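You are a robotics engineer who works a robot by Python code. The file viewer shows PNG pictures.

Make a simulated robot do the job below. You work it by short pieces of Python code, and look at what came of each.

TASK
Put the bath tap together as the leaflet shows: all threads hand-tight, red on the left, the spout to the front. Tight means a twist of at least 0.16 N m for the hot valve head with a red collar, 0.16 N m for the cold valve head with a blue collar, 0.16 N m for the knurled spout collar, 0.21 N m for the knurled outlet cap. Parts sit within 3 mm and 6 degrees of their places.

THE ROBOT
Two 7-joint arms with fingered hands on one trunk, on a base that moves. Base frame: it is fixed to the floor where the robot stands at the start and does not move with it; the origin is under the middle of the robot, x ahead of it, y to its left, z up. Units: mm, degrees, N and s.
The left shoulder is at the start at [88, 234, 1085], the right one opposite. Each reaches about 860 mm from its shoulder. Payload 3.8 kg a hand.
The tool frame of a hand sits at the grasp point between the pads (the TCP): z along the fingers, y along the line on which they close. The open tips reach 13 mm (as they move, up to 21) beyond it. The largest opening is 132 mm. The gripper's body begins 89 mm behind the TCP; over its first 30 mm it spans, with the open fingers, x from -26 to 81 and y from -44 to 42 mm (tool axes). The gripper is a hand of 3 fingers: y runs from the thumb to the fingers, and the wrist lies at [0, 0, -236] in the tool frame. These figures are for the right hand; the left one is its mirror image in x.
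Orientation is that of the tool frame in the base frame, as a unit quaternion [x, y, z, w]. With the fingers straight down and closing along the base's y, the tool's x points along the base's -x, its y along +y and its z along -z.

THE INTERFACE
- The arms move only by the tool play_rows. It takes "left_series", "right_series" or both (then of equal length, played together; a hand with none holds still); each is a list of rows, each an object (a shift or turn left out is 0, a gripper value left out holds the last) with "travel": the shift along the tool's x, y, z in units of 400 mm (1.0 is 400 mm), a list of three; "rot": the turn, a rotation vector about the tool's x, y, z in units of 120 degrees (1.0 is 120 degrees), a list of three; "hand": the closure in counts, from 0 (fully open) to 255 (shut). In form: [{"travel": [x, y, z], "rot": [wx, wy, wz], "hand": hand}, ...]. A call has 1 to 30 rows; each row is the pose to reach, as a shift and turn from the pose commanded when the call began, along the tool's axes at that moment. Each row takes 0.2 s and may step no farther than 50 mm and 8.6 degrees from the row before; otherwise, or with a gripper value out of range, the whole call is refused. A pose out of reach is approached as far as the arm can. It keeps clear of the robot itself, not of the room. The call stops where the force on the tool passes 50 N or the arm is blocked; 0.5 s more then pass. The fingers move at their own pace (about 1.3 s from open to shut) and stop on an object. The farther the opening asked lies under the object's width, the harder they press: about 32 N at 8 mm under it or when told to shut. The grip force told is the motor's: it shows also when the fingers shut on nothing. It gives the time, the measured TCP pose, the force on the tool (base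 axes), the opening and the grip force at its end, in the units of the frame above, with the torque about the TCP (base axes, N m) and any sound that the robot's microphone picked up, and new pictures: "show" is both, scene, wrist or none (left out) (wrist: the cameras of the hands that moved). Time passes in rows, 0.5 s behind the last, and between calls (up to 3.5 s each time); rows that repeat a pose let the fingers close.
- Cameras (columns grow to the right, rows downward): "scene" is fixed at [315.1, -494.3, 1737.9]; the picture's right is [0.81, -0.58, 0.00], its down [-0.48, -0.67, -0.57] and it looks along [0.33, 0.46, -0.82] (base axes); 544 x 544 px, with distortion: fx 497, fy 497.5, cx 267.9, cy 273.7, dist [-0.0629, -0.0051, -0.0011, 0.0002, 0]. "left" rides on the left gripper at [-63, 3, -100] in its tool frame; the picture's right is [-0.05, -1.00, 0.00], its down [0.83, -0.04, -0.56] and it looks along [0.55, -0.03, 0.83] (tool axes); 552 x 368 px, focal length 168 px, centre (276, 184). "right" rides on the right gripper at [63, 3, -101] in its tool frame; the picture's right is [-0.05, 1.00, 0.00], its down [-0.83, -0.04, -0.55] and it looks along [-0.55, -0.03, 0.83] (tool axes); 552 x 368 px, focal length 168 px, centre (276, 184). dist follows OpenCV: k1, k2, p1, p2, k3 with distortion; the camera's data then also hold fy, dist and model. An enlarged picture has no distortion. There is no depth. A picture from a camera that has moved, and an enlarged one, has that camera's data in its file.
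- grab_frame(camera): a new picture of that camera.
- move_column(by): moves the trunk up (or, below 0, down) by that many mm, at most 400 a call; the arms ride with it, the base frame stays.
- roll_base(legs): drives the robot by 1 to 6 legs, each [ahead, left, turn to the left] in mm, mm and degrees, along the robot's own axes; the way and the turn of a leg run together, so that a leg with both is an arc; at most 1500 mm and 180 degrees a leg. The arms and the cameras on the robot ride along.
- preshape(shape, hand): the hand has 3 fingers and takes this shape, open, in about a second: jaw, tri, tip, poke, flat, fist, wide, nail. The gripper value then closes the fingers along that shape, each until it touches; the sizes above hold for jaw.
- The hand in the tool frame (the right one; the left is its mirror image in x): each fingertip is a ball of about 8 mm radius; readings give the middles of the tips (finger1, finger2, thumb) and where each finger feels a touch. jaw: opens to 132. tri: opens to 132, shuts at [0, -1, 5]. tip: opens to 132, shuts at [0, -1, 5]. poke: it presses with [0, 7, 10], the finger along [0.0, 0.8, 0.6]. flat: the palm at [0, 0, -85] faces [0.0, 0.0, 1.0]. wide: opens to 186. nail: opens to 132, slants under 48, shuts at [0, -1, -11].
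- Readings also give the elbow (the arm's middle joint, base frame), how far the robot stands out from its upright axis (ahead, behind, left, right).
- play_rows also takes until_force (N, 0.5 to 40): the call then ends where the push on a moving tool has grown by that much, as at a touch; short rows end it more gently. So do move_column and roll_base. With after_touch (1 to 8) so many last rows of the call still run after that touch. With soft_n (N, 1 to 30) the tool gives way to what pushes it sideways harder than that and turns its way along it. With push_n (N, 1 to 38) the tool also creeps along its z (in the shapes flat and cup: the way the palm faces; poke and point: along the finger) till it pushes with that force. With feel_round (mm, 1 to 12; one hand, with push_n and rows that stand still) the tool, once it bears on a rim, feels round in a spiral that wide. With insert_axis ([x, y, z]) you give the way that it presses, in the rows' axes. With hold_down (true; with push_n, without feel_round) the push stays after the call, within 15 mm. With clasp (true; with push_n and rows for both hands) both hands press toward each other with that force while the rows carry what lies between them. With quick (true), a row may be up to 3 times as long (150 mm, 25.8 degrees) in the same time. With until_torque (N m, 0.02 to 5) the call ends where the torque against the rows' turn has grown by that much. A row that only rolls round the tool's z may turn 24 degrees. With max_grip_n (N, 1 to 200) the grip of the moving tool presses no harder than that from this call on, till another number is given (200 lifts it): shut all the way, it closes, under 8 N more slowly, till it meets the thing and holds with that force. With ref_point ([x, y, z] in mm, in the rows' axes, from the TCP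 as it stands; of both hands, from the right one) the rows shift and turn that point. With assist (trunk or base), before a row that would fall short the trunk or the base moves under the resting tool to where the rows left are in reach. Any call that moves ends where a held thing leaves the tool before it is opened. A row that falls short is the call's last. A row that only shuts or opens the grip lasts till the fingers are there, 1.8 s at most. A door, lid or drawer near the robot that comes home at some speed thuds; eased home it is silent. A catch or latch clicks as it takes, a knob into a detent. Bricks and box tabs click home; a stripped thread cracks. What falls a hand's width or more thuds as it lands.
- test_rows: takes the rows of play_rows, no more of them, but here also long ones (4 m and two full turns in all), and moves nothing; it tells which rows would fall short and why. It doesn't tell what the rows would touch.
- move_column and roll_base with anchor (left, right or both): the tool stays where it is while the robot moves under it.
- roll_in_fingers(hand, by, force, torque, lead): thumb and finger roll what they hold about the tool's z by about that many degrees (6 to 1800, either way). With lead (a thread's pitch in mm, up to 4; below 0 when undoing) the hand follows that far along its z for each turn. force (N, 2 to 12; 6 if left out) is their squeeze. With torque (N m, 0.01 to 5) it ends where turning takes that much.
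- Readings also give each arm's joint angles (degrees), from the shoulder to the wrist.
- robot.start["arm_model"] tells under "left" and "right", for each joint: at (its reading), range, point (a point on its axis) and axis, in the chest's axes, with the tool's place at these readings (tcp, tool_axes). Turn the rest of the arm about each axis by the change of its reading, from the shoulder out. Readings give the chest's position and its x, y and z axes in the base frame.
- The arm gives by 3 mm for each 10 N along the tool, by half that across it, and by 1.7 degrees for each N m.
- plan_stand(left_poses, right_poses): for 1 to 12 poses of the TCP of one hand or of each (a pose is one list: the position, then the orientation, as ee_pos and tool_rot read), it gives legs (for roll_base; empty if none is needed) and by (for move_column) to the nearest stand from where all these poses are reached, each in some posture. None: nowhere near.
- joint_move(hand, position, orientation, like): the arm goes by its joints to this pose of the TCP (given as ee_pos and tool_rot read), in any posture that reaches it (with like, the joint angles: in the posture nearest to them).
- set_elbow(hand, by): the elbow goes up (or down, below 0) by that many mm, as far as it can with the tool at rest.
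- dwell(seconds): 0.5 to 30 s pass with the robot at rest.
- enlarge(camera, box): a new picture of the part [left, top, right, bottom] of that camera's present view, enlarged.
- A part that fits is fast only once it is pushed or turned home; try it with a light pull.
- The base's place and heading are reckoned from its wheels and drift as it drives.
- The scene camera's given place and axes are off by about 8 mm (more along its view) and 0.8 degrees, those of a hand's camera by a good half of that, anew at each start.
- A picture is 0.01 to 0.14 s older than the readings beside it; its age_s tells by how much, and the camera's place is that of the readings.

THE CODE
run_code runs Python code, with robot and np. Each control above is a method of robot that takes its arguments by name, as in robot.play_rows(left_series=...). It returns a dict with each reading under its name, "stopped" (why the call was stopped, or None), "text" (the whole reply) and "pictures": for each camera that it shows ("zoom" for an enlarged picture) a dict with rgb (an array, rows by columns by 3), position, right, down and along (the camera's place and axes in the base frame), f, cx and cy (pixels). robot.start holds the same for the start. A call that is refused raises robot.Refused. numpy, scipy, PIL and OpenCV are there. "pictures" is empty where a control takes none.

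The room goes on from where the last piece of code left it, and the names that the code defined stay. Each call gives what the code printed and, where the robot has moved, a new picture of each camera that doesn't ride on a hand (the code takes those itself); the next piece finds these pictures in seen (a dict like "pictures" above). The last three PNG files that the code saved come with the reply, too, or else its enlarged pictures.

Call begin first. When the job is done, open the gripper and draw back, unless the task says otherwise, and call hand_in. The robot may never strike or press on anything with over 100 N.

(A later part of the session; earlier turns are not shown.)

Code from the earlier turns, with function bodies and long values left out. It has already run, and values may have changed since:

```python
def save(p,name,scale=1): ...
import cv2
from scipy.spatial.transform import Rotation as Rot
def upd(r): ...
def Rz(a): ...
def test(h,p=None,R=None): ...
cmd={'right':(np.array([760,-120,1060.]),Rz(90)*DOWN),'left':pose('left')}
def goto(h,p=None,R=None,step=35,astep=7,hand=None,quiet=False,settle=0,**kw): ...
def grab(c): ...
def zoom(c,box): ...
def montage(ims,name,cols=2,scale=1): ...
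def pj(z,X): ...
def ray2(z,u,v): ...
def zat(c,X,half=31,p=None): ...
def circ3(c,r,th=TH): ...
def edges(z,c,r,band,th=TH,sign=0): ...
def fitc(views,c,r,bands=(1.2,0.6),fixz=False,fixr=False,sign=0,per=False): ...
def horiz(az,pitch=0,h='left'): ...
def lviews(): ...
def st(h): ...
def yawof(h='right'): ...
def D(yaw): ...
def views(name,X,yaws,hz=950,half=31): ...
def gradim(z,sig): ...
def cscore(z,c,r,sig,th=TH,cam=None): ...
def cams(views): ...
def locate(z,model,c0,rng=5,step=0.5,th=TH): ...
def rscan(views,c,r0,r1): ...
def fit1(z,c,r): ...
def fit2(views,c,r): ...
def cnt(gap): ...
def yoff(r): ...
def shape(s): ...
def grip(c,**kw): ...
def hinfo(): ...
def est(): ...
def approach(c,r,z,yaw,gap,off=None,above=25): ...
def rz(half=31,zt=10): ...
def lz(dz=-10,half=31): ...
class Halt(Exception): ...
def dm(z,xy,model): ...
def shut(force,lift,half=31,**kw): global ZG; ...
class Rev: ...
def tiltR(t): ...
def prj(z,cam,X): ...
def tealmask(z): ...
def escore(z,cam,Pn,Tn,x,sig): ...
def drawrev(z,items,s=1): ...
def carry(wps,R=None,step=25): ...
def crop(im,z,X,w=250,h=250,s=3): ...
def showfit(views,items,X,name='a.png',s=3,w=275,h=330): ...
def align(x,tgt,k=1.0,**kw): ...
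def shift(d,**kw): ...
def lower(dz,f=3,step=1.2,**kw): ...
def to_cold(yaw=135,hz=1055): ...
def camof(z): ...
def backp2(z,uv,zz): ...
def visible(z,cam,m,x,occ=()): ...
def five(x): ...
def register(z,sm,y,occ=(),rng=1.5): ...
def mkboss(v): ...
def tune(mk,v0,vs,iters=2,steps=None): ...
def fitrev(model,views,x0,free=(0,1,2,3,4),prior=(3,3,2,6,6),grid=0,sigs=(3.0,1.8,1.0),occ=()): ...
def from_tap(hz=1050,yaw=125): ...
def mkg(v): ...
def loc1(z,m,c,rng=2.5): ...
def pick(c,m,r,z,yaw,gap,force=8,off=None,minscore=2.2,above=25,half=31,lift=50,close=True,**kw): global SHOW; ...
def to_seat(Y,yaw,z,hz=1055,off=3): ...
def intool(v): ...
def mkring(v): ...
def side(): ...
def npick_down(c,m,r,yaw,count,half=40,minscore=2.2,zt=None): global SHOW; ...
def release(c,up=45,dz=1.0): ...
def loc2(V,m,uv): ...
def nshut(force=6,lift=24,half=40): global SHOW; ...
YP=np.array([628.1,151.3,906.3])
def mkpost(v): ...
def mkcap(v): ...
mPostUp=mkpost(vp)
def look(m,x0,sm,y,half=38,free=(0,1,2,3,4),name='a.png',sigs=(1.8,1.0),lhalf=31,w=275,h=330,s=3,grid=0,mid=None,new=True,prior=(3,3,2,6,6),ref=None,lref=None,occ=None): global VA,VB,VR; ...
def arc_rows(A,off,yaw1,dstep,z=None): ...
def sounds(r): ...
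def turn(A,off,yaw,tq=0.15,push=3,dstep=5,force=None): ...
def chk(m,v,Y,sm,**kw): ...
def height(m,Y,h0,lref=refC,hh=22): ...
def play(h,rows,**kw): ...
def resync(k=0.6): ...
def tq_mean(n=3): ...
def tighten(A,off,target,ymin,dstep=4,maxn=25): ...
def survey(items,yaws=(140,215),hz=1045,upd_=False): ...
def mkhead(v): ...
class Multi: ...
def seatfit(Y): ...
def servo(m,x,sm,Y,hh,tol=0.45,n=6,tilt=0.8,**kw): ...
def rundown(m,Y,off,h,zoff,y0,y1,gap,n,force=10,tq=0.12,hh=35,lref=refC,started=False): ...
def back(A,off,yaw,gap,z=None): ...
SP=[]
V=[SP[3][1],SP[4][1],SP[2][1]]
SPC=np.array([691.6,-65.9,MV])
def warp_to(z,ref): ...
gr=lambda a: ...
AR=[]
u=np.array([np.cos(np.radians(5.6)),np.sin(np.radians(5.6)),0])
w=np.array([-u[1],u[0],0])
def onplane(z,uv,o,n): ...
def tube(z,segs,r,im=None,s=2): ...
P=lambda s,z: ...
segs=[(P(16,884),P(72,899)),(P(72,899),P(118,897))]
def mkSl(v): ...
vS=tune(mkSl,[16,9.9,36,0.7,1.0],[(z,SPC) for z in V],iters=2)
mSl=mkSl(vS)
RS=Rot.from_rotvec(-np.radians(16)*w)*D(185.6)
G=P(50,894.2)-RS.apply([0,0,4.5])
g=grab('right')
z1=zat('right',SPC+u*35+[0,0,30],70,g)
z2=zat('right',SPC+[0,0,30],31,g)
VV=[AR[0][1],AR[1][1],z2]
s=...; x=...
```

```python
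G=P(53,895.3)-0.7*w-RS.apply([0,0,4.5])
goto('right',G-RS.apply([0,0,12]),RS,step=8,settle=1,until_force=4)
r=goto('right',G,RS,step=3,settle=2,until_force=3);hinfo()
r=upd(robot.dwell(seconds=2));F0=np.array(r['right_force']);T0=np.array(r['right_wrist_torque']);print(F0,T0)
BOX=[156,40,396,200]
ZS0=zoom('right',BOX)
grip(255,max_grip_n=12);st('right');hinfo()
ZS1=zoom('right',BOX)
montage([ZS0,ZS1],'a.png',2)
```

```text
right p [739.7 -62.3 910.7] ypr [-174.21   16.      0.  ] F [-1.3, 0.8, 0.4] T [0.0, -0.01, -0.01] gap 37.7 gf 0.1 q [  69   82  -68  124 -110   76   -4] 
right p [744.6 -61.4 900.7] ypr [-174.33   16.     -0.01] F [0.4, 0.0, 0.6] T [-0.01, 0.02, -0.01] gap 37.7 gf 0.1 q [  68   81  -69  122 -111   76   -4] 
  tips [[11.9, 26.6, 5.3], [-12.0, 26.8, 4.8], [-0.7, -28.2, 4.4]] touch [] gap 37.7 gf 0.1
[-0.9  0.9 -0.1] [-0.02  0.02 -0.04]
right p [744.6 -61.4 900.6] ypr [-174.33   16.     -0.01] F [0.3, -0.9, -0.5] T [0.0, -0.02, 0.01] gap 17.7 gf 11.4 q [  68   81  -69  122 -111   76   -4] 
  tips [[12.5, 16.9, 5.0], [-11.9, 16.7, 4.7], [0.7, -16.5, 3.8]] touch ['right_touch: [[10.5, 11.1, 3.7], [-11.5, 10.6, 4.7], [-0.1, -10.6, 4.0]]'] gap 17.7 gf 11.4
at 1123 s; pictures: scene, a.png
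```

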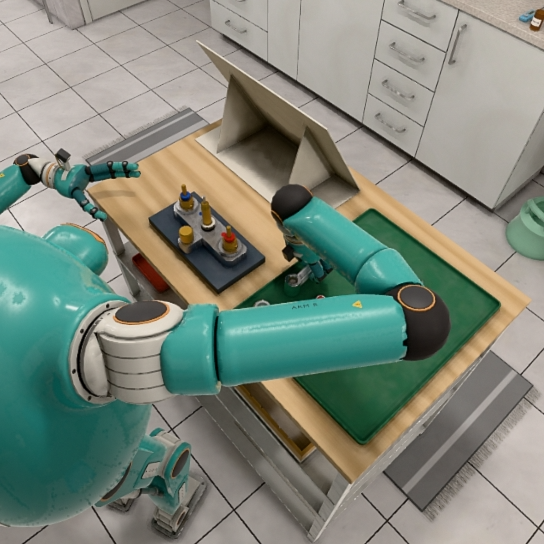

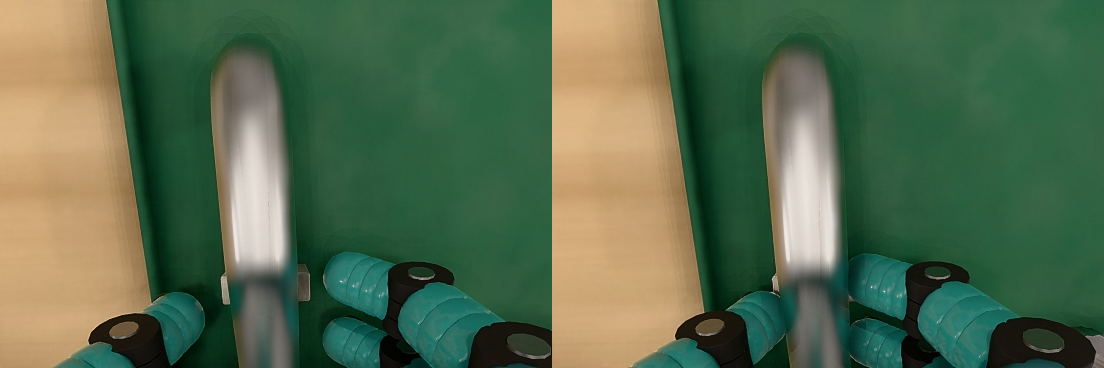

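```python
BOX=[141,50,411,230]
ZS1=zoom('right',BOX)
align(np.r_[691,-67,886,0.3,1.5],[691,-67,889],1.0,until_force=6);st('right')
for d in (5,8):
    r=shift([0,0,d],step=2.5,until_force=6);st('right')
    if r['stopped']: break
r=upd(robot.dwell(seconds=2));print(np.array(r['right_force']),np.array(r['right_wrist_torque']));hinfo()
ZS2=zoom('right',BOX)
save({'rgb':np.dstack([gr(ZS1['rgb']),gr(ZS2['rgb']),gr(ZS2['rgb'])])},'a.png',2)
```

```text
right p [742.6 -60.8 904. ] ypr [-174.41   17.39    0.16] F [0.4, 0.8, -2.6] T [-0.02, -0.01, -0.01] gap 18.1 gf 12.1 q [  68   81  -69  124 -113   76   -3] 
right p [743.2 -62.3 908.8] ypr [-174.41   17.39    0.16] F [0.5, 0.5, -2.4] T [0.01, 0.0, 0.01] gap 18.1 gf 12.1 q [  69   82  -68  124 -112   76   -3] 
right p [742.6 -62.5 916.4] ypr [-174.41   17.39    0.16] F [-1.0, 0.5, -1.7] T [-0.01, 0.01, -0.04] gap 18.1 gf 12.4 q [  69   82  -68  124 -111   77   -4] 
[ 0.6  0.6 -2.3] [ 0.    0.   -0.01]
  tips [[12.3, 16.4, 5.3], [-11.7, 16.1, 5.3], [0.7, -16.5, 3.8]] touch ['right_touch: [[11.1, 10.4, 4.2], [-11.6, 10.5, 4.5], [0.3, -9.5, 2.6]]'] gap 18.1 gf 11.9
at 1128 s; pictures: scene, a.png
```

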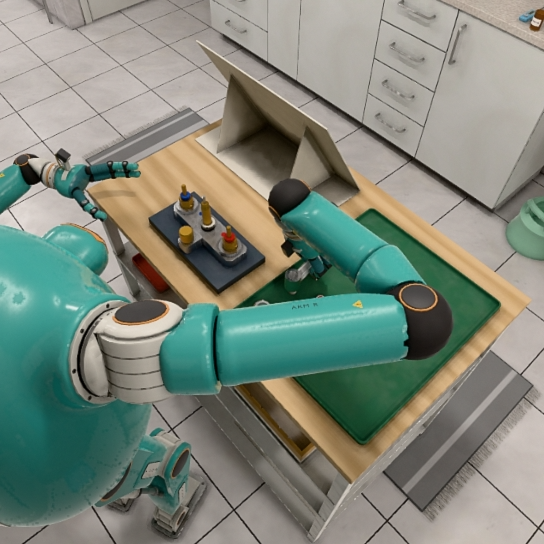

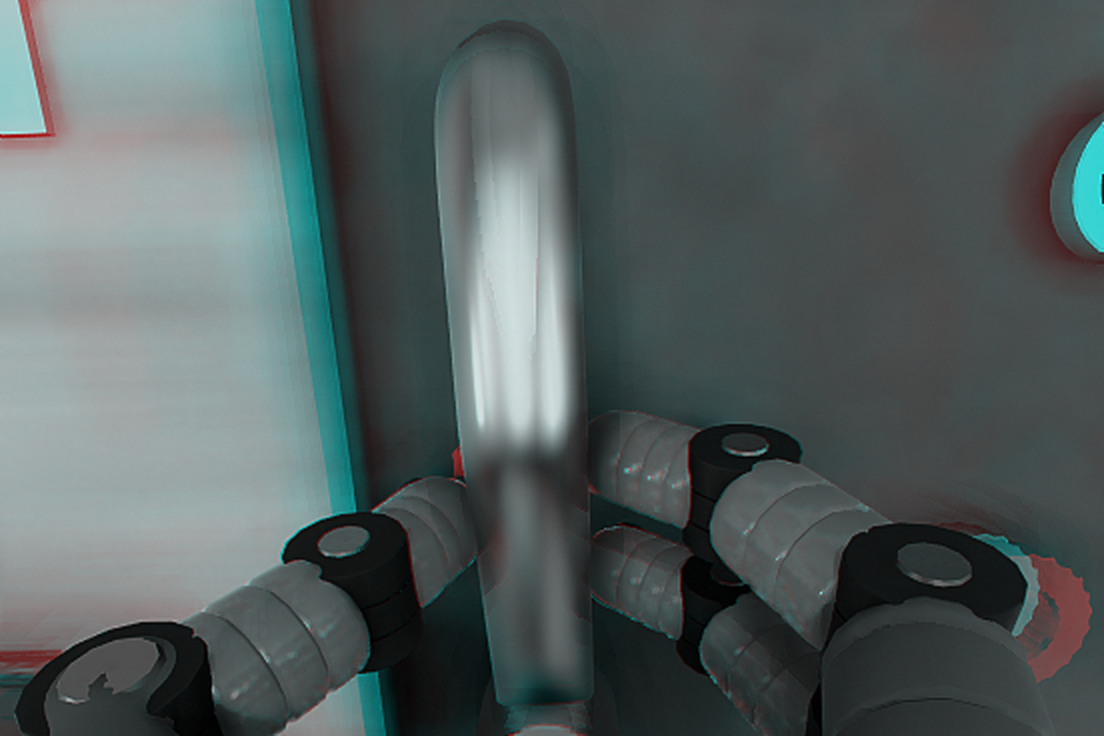

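```python
r=shift([0,0,22],step=4,until_force=5);st('right')
r=shift([0,0,50],step=12);st('right');hinfo()
gl=grab('left');gs=zoom('scene',[170,20,390,240]);g=grab('right')
save(gl,'a.png',2);save(gs,'b.png',1.5);save(g,'c.png',2)
```

```text
right p [742.4 -62.5 939.4] ypr [-174.41   17.39    0.16] F [0.6, -0.3, -2.1] T [-0.02, 0.04, 0.02] gap 18.1 gf 11.8 q [  71   83  -66  125 -108   79   -5] 
right p [743.5 -62.2 989.5] ypr [-174.23   17.48    0.54] F [0.6, -0.4, -2.7] T [0.01, 0.02, -0.01] gap 18.1 gf 12.1 q [  77   85  -64  125 -101   83   -7] 
  tips [[12.3, 16.4, 5.3], [-11.7, 16.1, 5.3], [0.7, -16.5, 3.8]] touch ['right_touch: [[11.2, 10.3, 4.5], [-11.7, 10.8, 4.0], [0.1, -9.6, 2.8]]'] gap 18.1 gf 12.1
at 1131 s; pictures: scene, a.png, b.png, c.png
```

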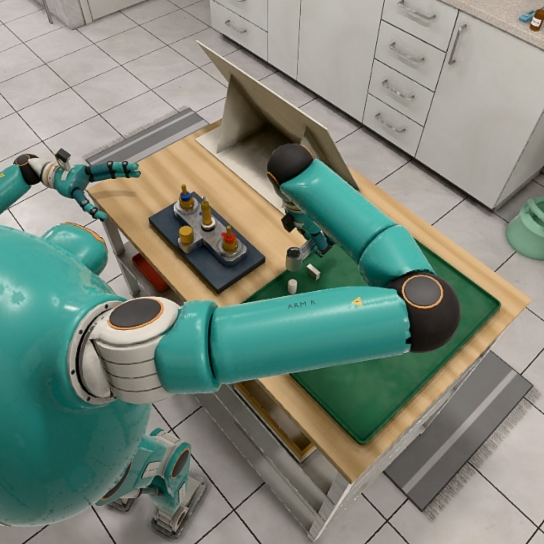

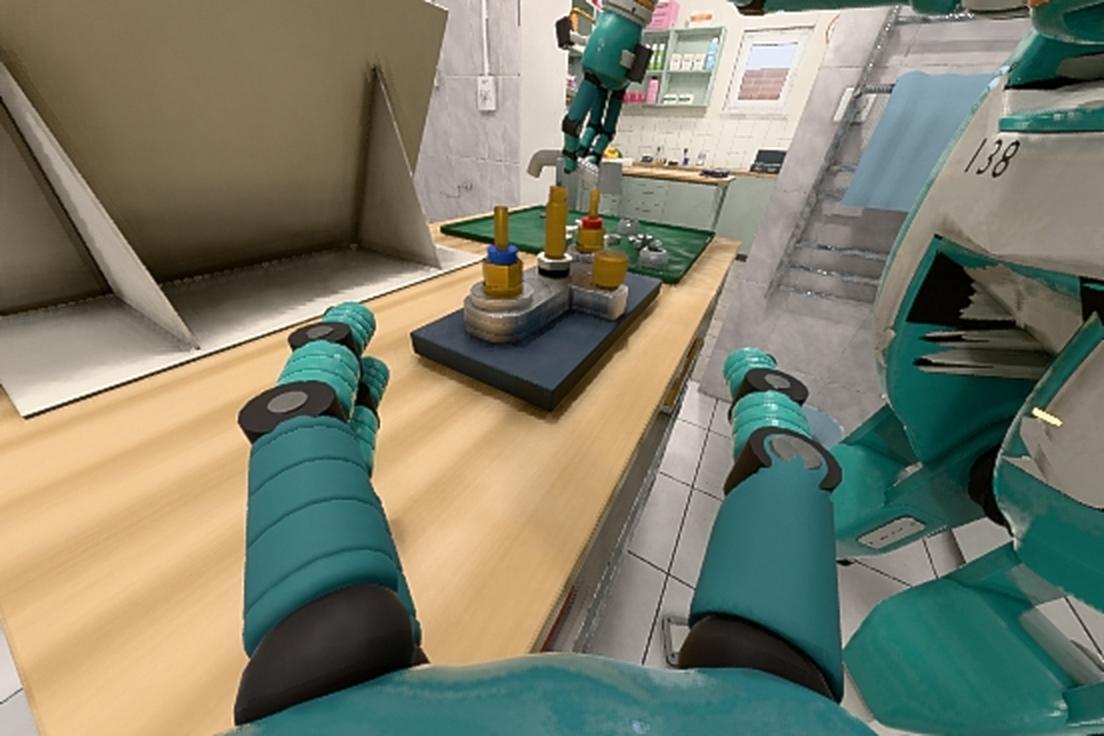

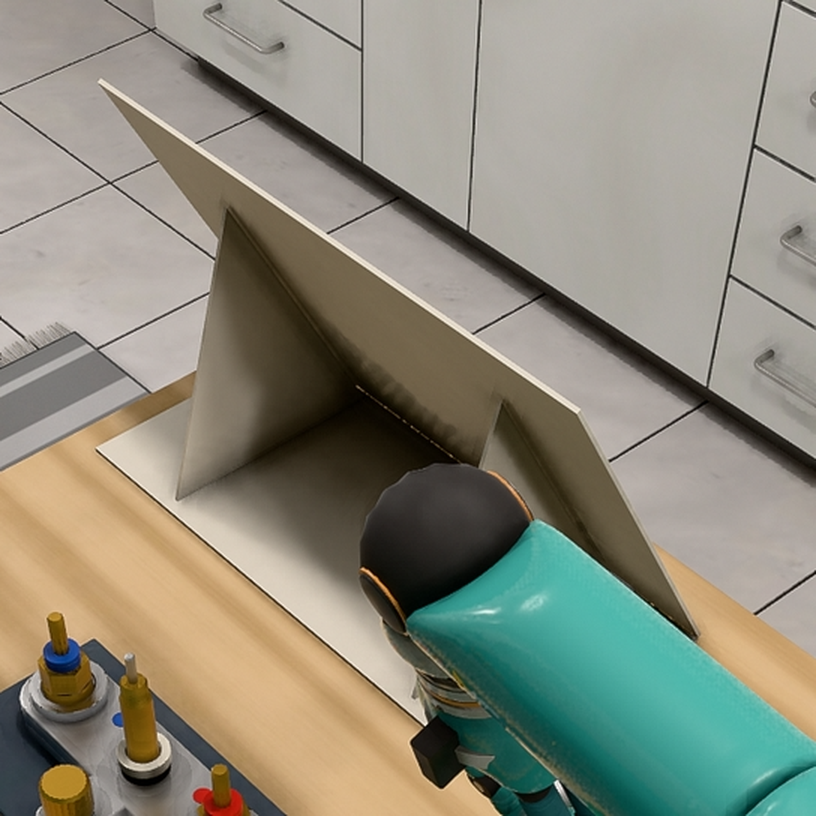

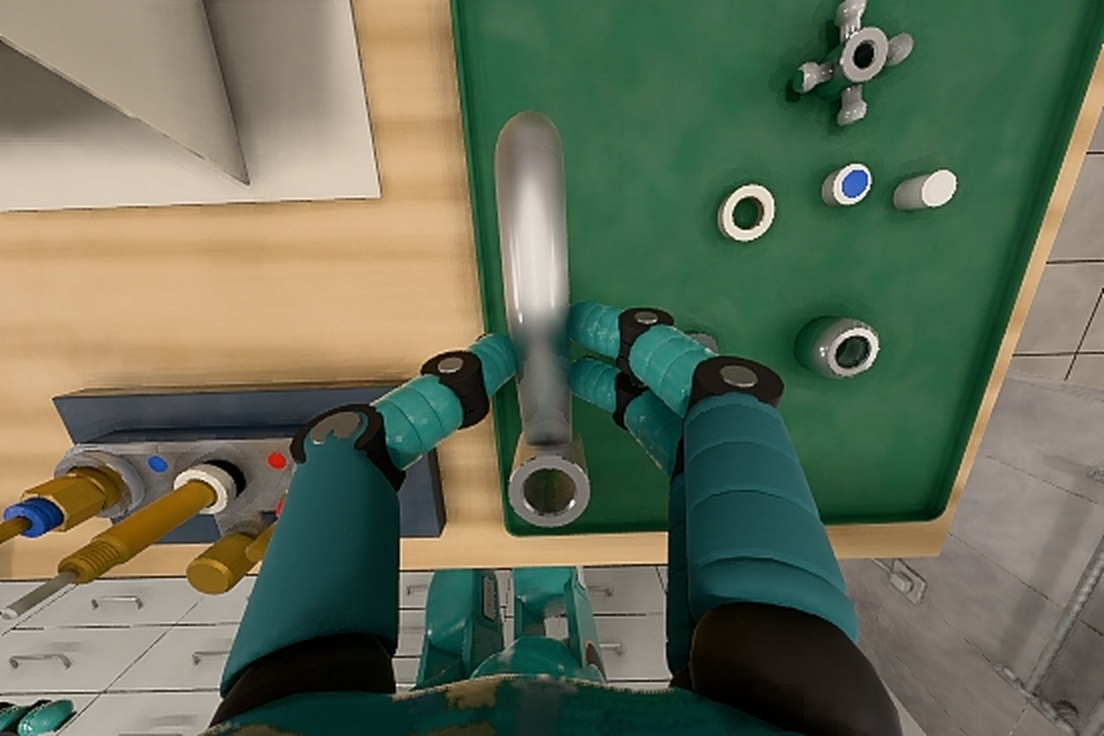

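```python
def rayany(z,uu,vv):
    try: return ray2(z,uu,vv)
    except Exception:
        d=np.array(z['right'])*(uu-z['cx'])/z['f']+np.array(z['down'])*(vv-z['cy'])/z['f']+np.array(z['along']);return np.array(z['position']),d/np.linalg.norm(d)
def tri3(*obs):
    A=np.zeros((3,3));b=np.zeros(3);Q=[]
    for p,uu,vv in obs:
        o,d=rayany(p,uu,vv);M=np.eye(3)-np.outer(d,d);A+=M;b+=M@o;Q.append((o,M))
    X=np.linalg.solve(A,b)
    return X,[round(float(np.linalg.norm(M@(X-o))),2) for o,M in Q]
print('top corner',tri3((gl,223,5),(gs,580/1.5,410/1.5)))
print('brace top',tri3((gl,188,33),(gs,503/1.5,403/1.5)))
print('brace foot',tri3((gl,220.5,133),(g,124.5,92)))
print('far brace foot',tri3((gl,99,174),(gs,178/1.5,498/1.5)))
print('base corner',tri3((gl,11,208),(gs,97/1.5,449/1.5)))
```

```text
top corner (array([ 852.  ,   58.51, 1121.79]), [0.19, 0.19])
brace top (array([ 871.43,  141.97, 1063.24]), [0.13, 0.13])
brace foot (array([816.81, 132.29, 863.99]), [0.57, 0.57])
far brace foot (array([785.3 , 384.93, 863.46]), [1.01, 1.01])
base corner (array([766.02, 464.98, 862.58]), [1.34, 1.34])
at 1131 s; pictures: none, as the robot has not moved
```

```python
SPT=RS.inv().apply([-53.8,-5.7,-32.1]);print(SPT)
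R1=Rz(-0.8)*cmd['right'][1]
T1=np.r_[YP[:2],YP[2]+112]-R1.apply(SPT);print(T1)
test('right',T1,R1)
carry([[715,-40,1040],[685,30,1055],T1+[0,0,4]],R1);goto('right',T1,R1,settle=2,step=8,until_force=4);hinfo()
x0=np.r_[intool(SPT),0,0];print(x0)
za=zat('right',x0[:3]+[0,0,5],50);zb=zat('left',x0[:3]+[0,0,-5],40)
montage([drawrev(z,[(mSl,x0),(mPostUp,YP)],2) for z in (za,zb)],'a.png',1)
```

```text
[-60.85   0.42  15.94]
[ 681.13  156.38 1051.75]
every row is in reach
right fingertips at the last pose, as now bent (base frame): [[695.0, 141.0, 1051.0], [673.0, 139.0, 1044.0], [681.0, 173.0, 1048.0]]
right p [ 681.7  155.5 1052.9] ypr [-174.84   17.5     0.33] F [0.0, 0.1, -2.3] T [-0.01, 0.01, -0.02] gap 18.1 gf 11.9 q [ 97  46 -67 103 -98 100  10] 
  tips [[12.3, 16.4, 5.3], [-11.7, 16.1, 5.3], [0.7, -16.5, 3.8]] touch ['right_touch: [[11.1, 9.7, 4.1], [-11.9, 10.3, 4.1], [-0.5, -9.2, 2.1]]'] gap 18.1 gf 11.9
[ 628.35  150.78 1018.44    0.      0.      0.      0.  ]
at 1136 s; pictures: scene, a.png
```

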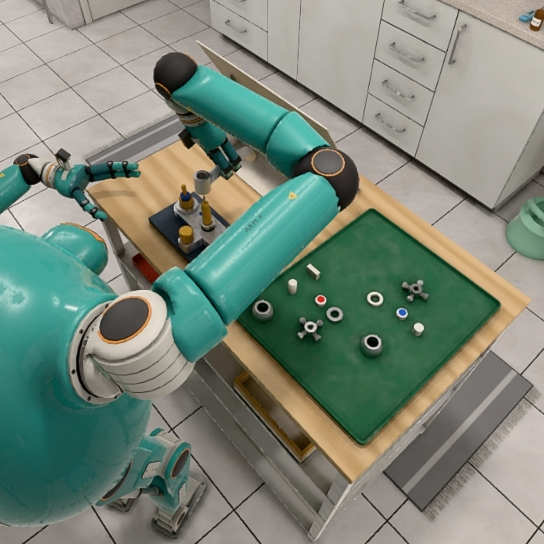

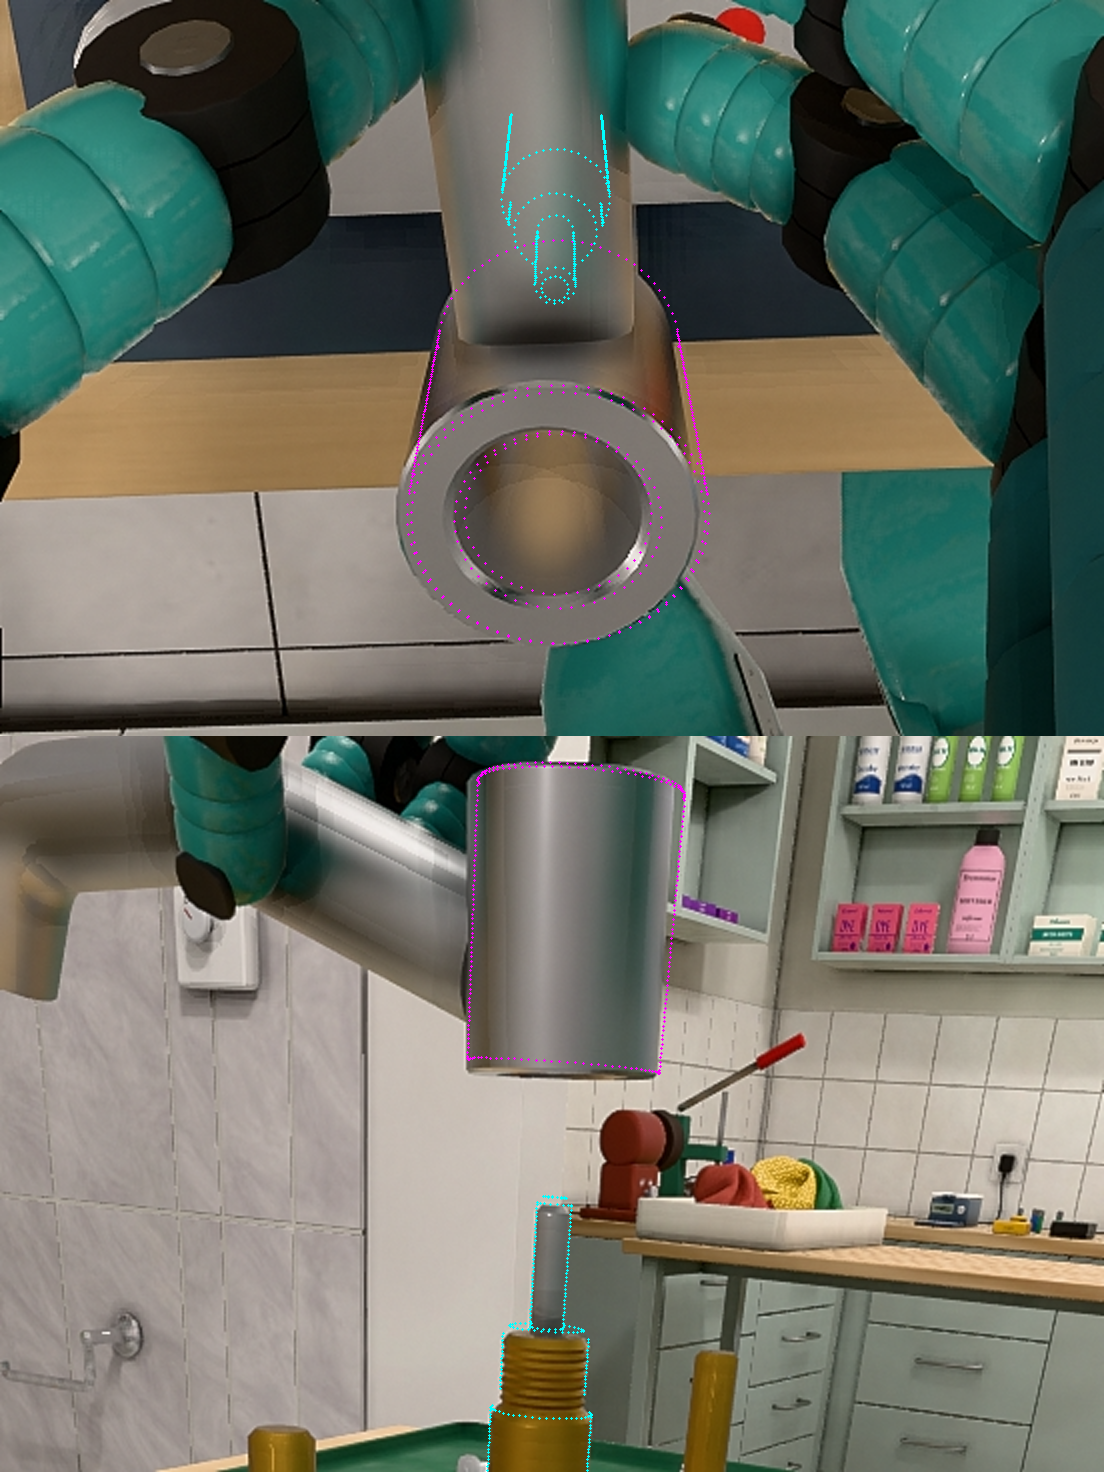

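```python
def looks(x0,name='a.png',pin=False,free=(0,1,2,3,4)):
    global VA,VB
    x0=five(x0[:5]);VA=zat('right',x0[:3]+[0,0,25],36);VB=zat('left',np.r_[YP[:2],min(x0[2]+2,YP[2]+100)],42 if x0[2]>YP[2]+85 else 34)
    VA['dcam']=np.zeros(3);rg=register(VB,mPostUp,YP,[(mSl,x0)])
    x,s=fitrev(mSl,[VA,VB],x0,free,(3,3,2,6,6),0,(3,1.8,1.0))
    print('sleeve',x,s,'reg',rg,'d',x[:3]-YP[:3])
    montage([drawrev(z,[(mSl,x),(mPostUp,YP)],2) for z in (VA,VB)],name,1);return x
x=looks(x0[:5])
```

```text
sleeve [ 628.32  151.48 1019.51   -0.83    1.56] [3.0, 2.6] reg (array([-0.07, -1.16]), np.float64(3.2)) d [  0.22   0.18 113.21]
at 1136 s; pictures: a.png
```

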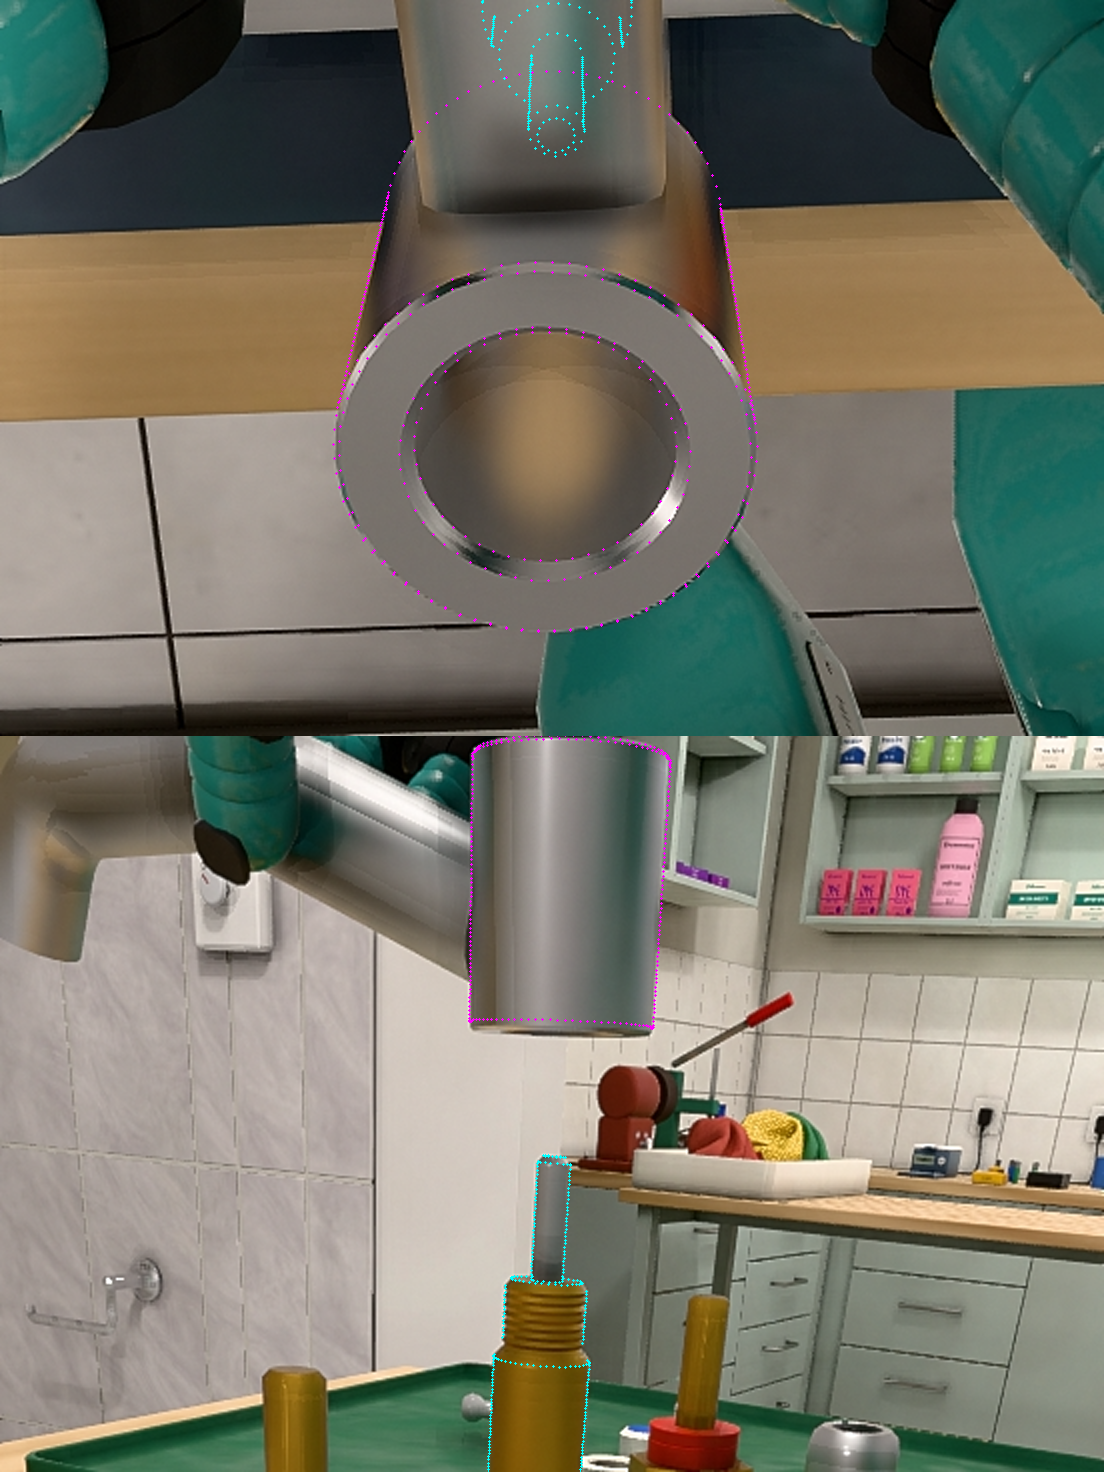

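```python
r=align(x,YP[:3]+[0,0,100],0.8,until_force=3);st('right')
r=shift([0,0,-20],step=4,until_force=3);st('right')
x=looks(np.r_[YP[:3]+[0,0,80],0,0])
```

```text
right p [ 680.4  156.2 1040. ] ypr [-175.14   18.44   -0.14] F [-0.4, -0.2, -2.0] T [0.02, -0.01, 0.01] gap 18.1 gf 11.9 q [  96   47  -68  105 -100   99   12] 
right p [ 681.2  154.1 1019.4] ypr [-175.14   18.44   -0.14] F [1.0, -0.2, -1.7] T [0.02, 0.03, 0.0] gap 18.1 gf 12.3 q [  94   46  -69  105 -102   97   12] 
sleeve [628.45 150.76 986.44  -0.35   0.38] [2.8, 2.9] reg (array([-0.15, -1.02]), np.float64(3.5)) d [ 0.35 -0.54 80.14]
at 1139 s; pictures: scene, a.png
```

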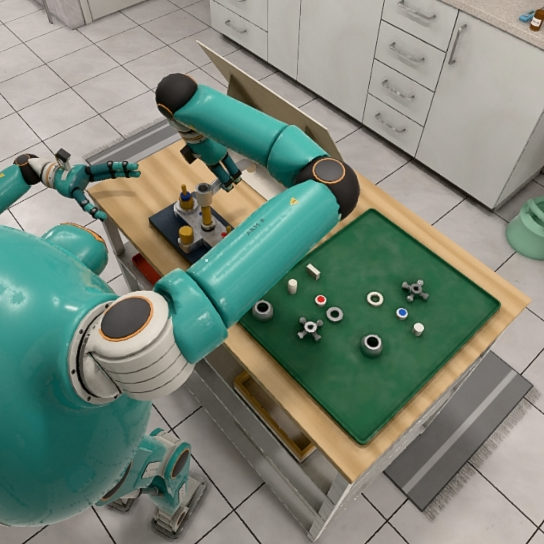

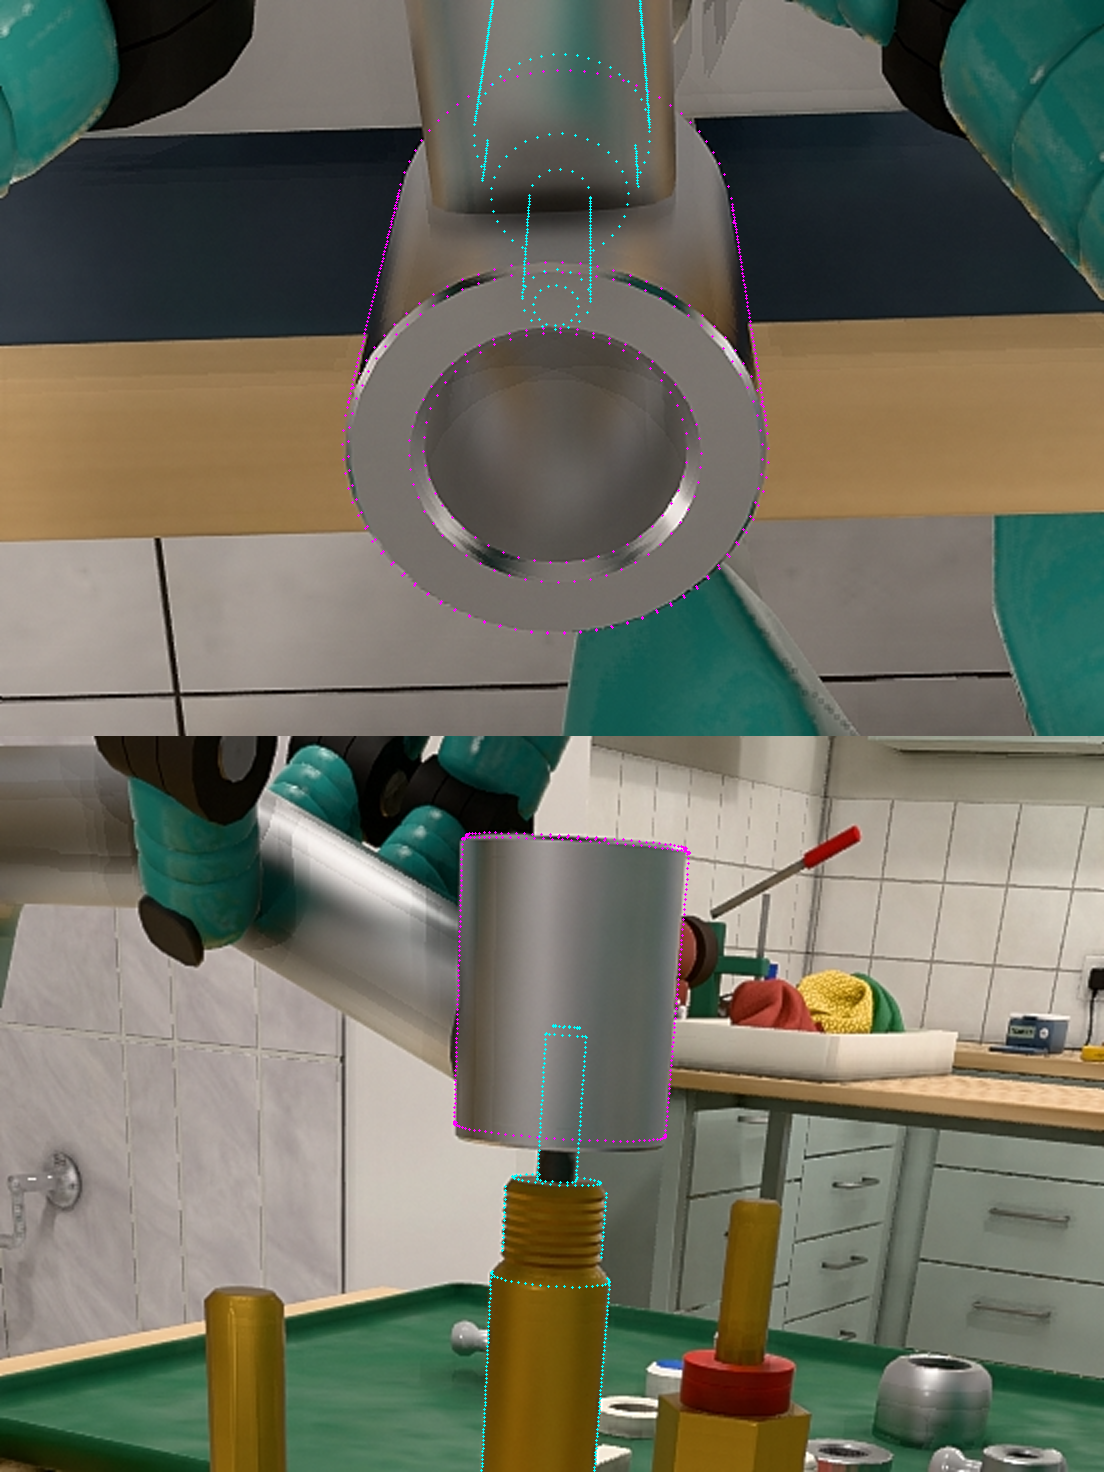

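```python
shift([-0.3,0.6,0],settle=0)
r=shift([0,0,-16],step=2,until_force=2.5);st('right')
x=looks(np.r_[YP[:3]+[0,0,64],0,0])
```

```text
right p [ 680.4  156.4 1003.1] ypr [-175.14   18.44   -0.14] F [-0.1, 0.5, -1.7] T [0.01, 0.04, -0.03] gap 18.1 gf 11.8 q [  93   46  -70  106 -104   96   13] 
sleeve [626.9  152.03 968.87  -0.17   0.76] [3.4, 3.1] reg (array([-0.15, -0.3 ]), np.float64(4.1)) d [-1.2   0.73 62.57]
at 1142 s; pictures: scene, a.png
```

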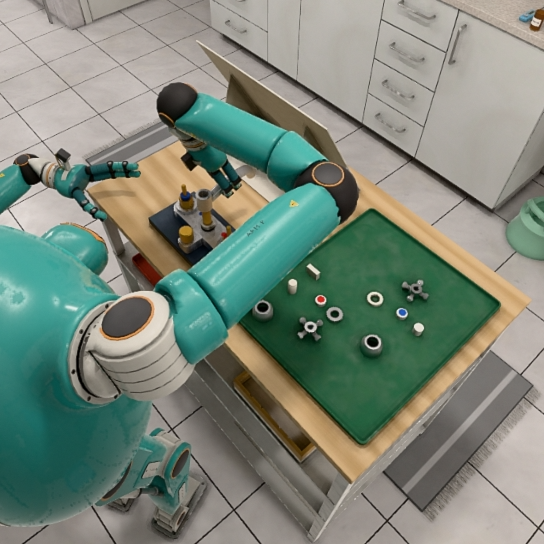

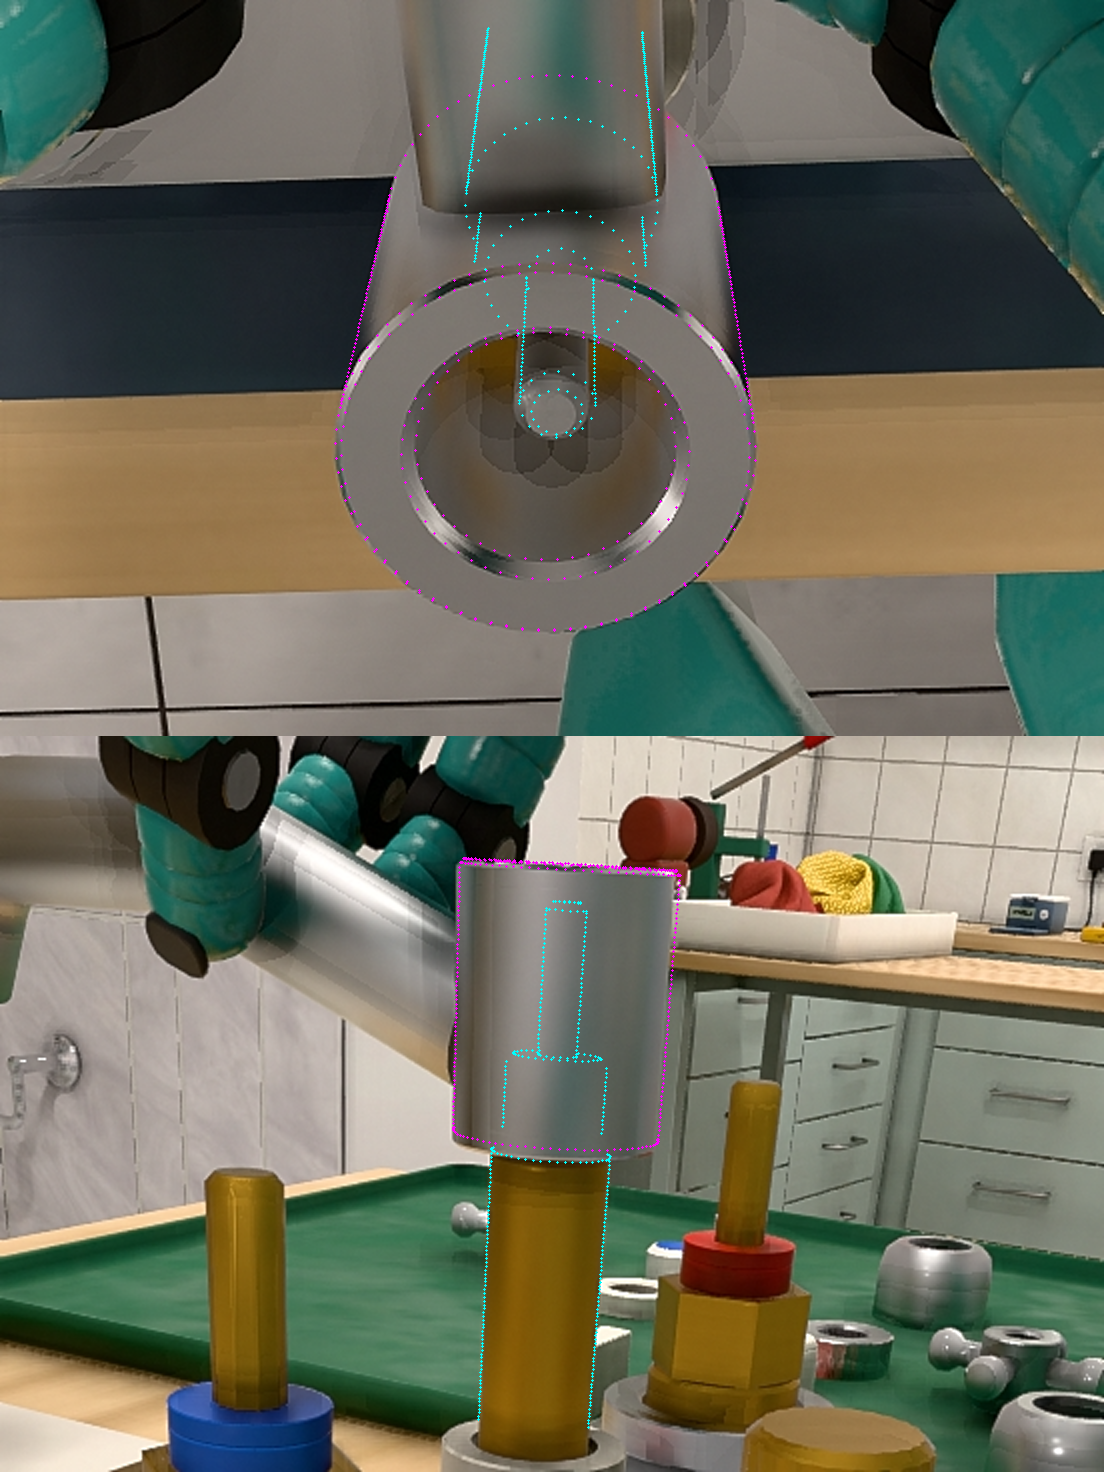

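```python
shift([0.8,-0.3,0],settle=1)
r=lower(10,2.5,step=1.2)
if not r['stopped']:
    r=lower(25,2.5,step=2)
xx=intool(SPT)[:3];print(xx-YP[:3])
montage([zat('left',YP[:3]+[0,0,50],40),zat('right',xx+[0,0,25],36)],'a.png',1,scale=1.5)
```

```text
right p [679.9 156.5 993.2] ypr [-175.14   18.44   -0.14] F [0.3, -0.8, -2.3] T [-0.03, 0.03, -0.01] gap 18.2 gf 11.9 q [  92   45  -70  106 -105   95   13] 
 went down 10.5
  tips [[12.3, 16.4, 5.3], [-11.7, 16.1, 5.3], [0.7, -16.5, 3.8]] touch ['right_touch: [[11.0, 9.9, 4.3], [-12.2, 10.4, 3.5], [0.9, -10.0, 2.9]]'] gap 18.2 gf 11.9
right p [679.9 155.4 971. ] ypr [-175.14   18.44   -0.14] F [-0.5, 0.5, -1.7] T [0.02, 0.01, 0.01] gap 18.1 gf 12.1 q [  90   45  -72  106 -108   94   14] stopped in row 14 (right hand): the force on the tool changed by as much as was asked; the commanded pose now 
 went down 22.7
  tips [[12.3, 16.4, 5.3], [-11.7, 16.1, 5.3], [0.7, -16.5, 3.8]] touch ['right_touch: [[11.1, 10.0, 3.8], [-12.4, 9.9, 3.4], [0.1, -10.9, 2.6]]'] gap 18.1 gf 12.1
[-0.6  -0.61 29.98]
at 1148 s; pictures: scene, a.png
```

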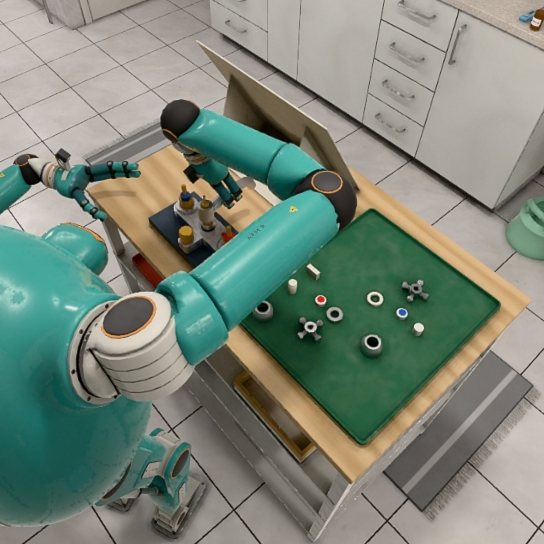

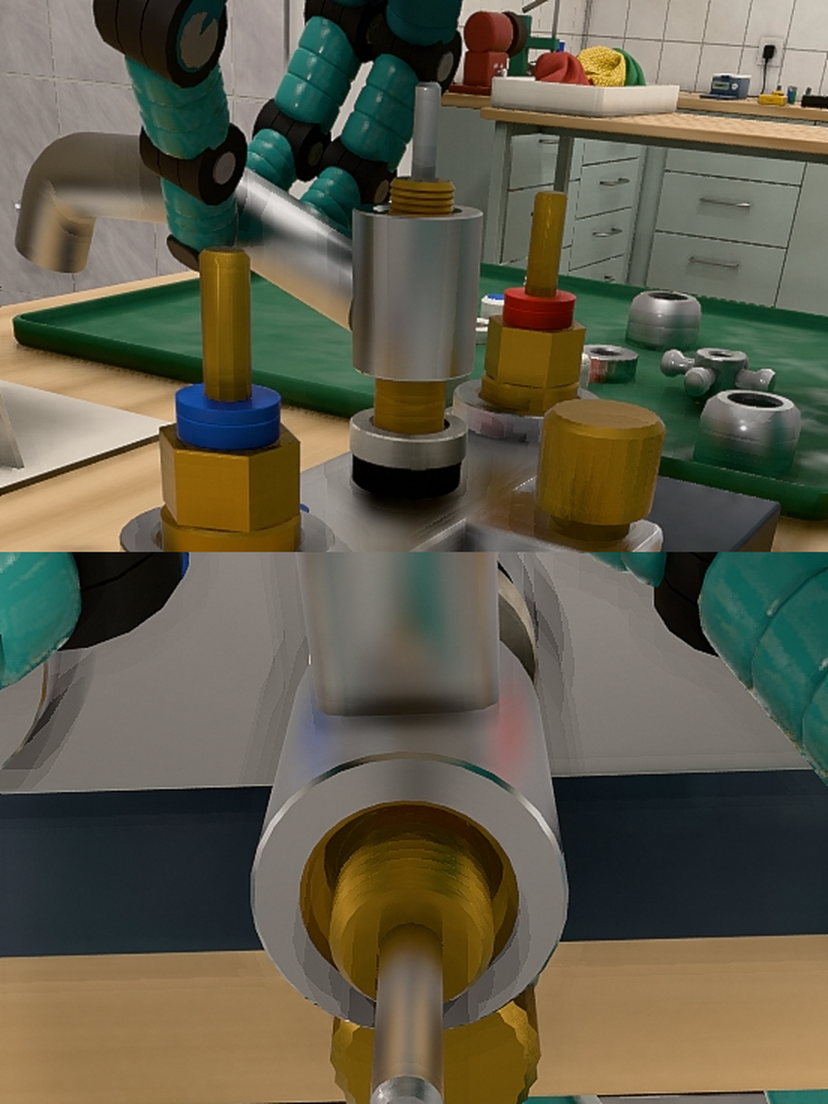

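```python
r=lower(16,3.5,step=1.2)
r=upd(robot.dwell(seconds=1));print(r['right_force'],r['right_wrist_torque'])
xx=intool(SPT)[:3];print(xx-YP[:3])
zl=zat('left',YP[:3]+[0,0,40],31)
save(zl,'a.png',2)
```

```text
right p [680.  154.7 968.6] ypr [-175.14   18.44   -0.14] F [0.0, -0.4, -1.7] T [0.0, 0.03, 0.03] gap 18.2 gf 11.9 q [  90   45  -72  106 -108   94   14] stopped in row 4 (right hand): the force on the tool changed by as much as was asked; the commanded pose now l
 went down 2.9
  tips [[12.3, 16.4, 5.3], [-11.7, 16.1, 5.3], [0.7, -16.5, 3.8]] touch ['right_touch: [[10.7, 10.0, 4.4], [-12.3, 10.2, 4.0], [-0.4, -10.0, 3.6]]'] gap 18.2 gf 11.9
[-0.6, -0.4, -2.4] [0.01, 0.03, 0.0]
[-0.32 -1.28 28.35]
at 1150 s; pictures: scene, a.png
```

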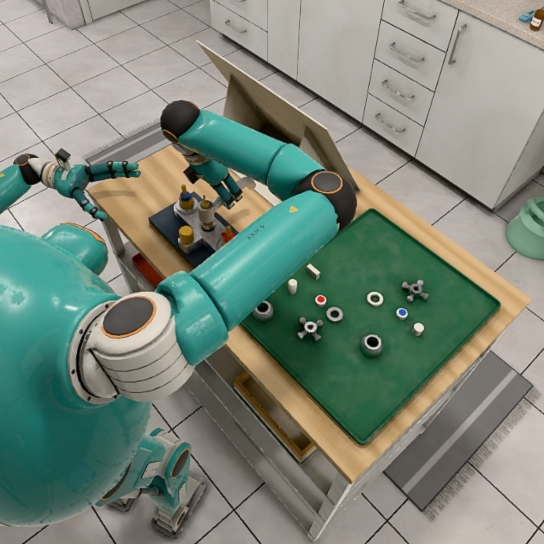

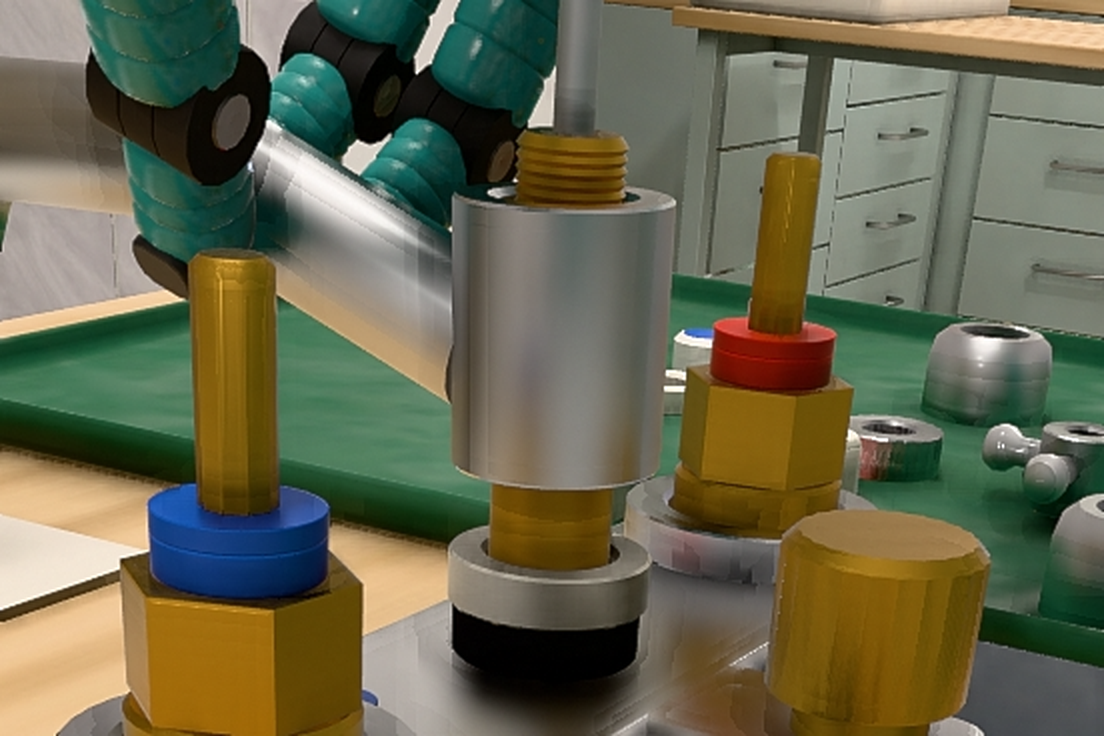

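```python
c=YP[:3]+[0,0,45]
align(np.r_[c,0,1.0],c+[0.2,0.9,0],1.0,until_force=5);st('right')
r=lower(15,3.5,step=1.0)
r=upd(robot.dwell(seconds=1));print(r['right_force'],r['right_wrist_torque'])
xx=intool(SPT)[:3];print(xx-YP[:3])
zl=zat('left',YP[:3]+[0,0,40],31)
save(zl,'a.png',2)
```

```text
right p [678.3 157.7 970.4] ypr [-175.01   19.61   -0.07] F [0.4, -1.1, -2.9] T [-0.03, 0.03, 0.03] gap 18.3 gf 12.0 q [  90   45  -72  106 -109   94   15] 
right p [680.2 157.  956.5] ypr [-175.13   19.61   -0.09] F [-0.7, 0.2, 0.8] T [-0.01, 0.03, 0.0] gap 18.3 gf 11.8 q [  89   44  -73  106 -110   93   15] 
 went down 13.5
  tips [[12.3, 16.4, 5.3], [-11.7, 16.1, 5.3], [0.7, -16.5, 3.8]] touch ['right_touch: [[11.3, 10.4, 3.5], [-11.7, 10.6, 3.8], [-0.6, -9.6, 2.9]]'] gap 18.3 gf 11.8
[-0.4, 0.1, 1.5] [0.01, 0.03, 0.02]
[ 0.37  0.12 13.96]
at 1156 s; pictures: scene, a.png
```

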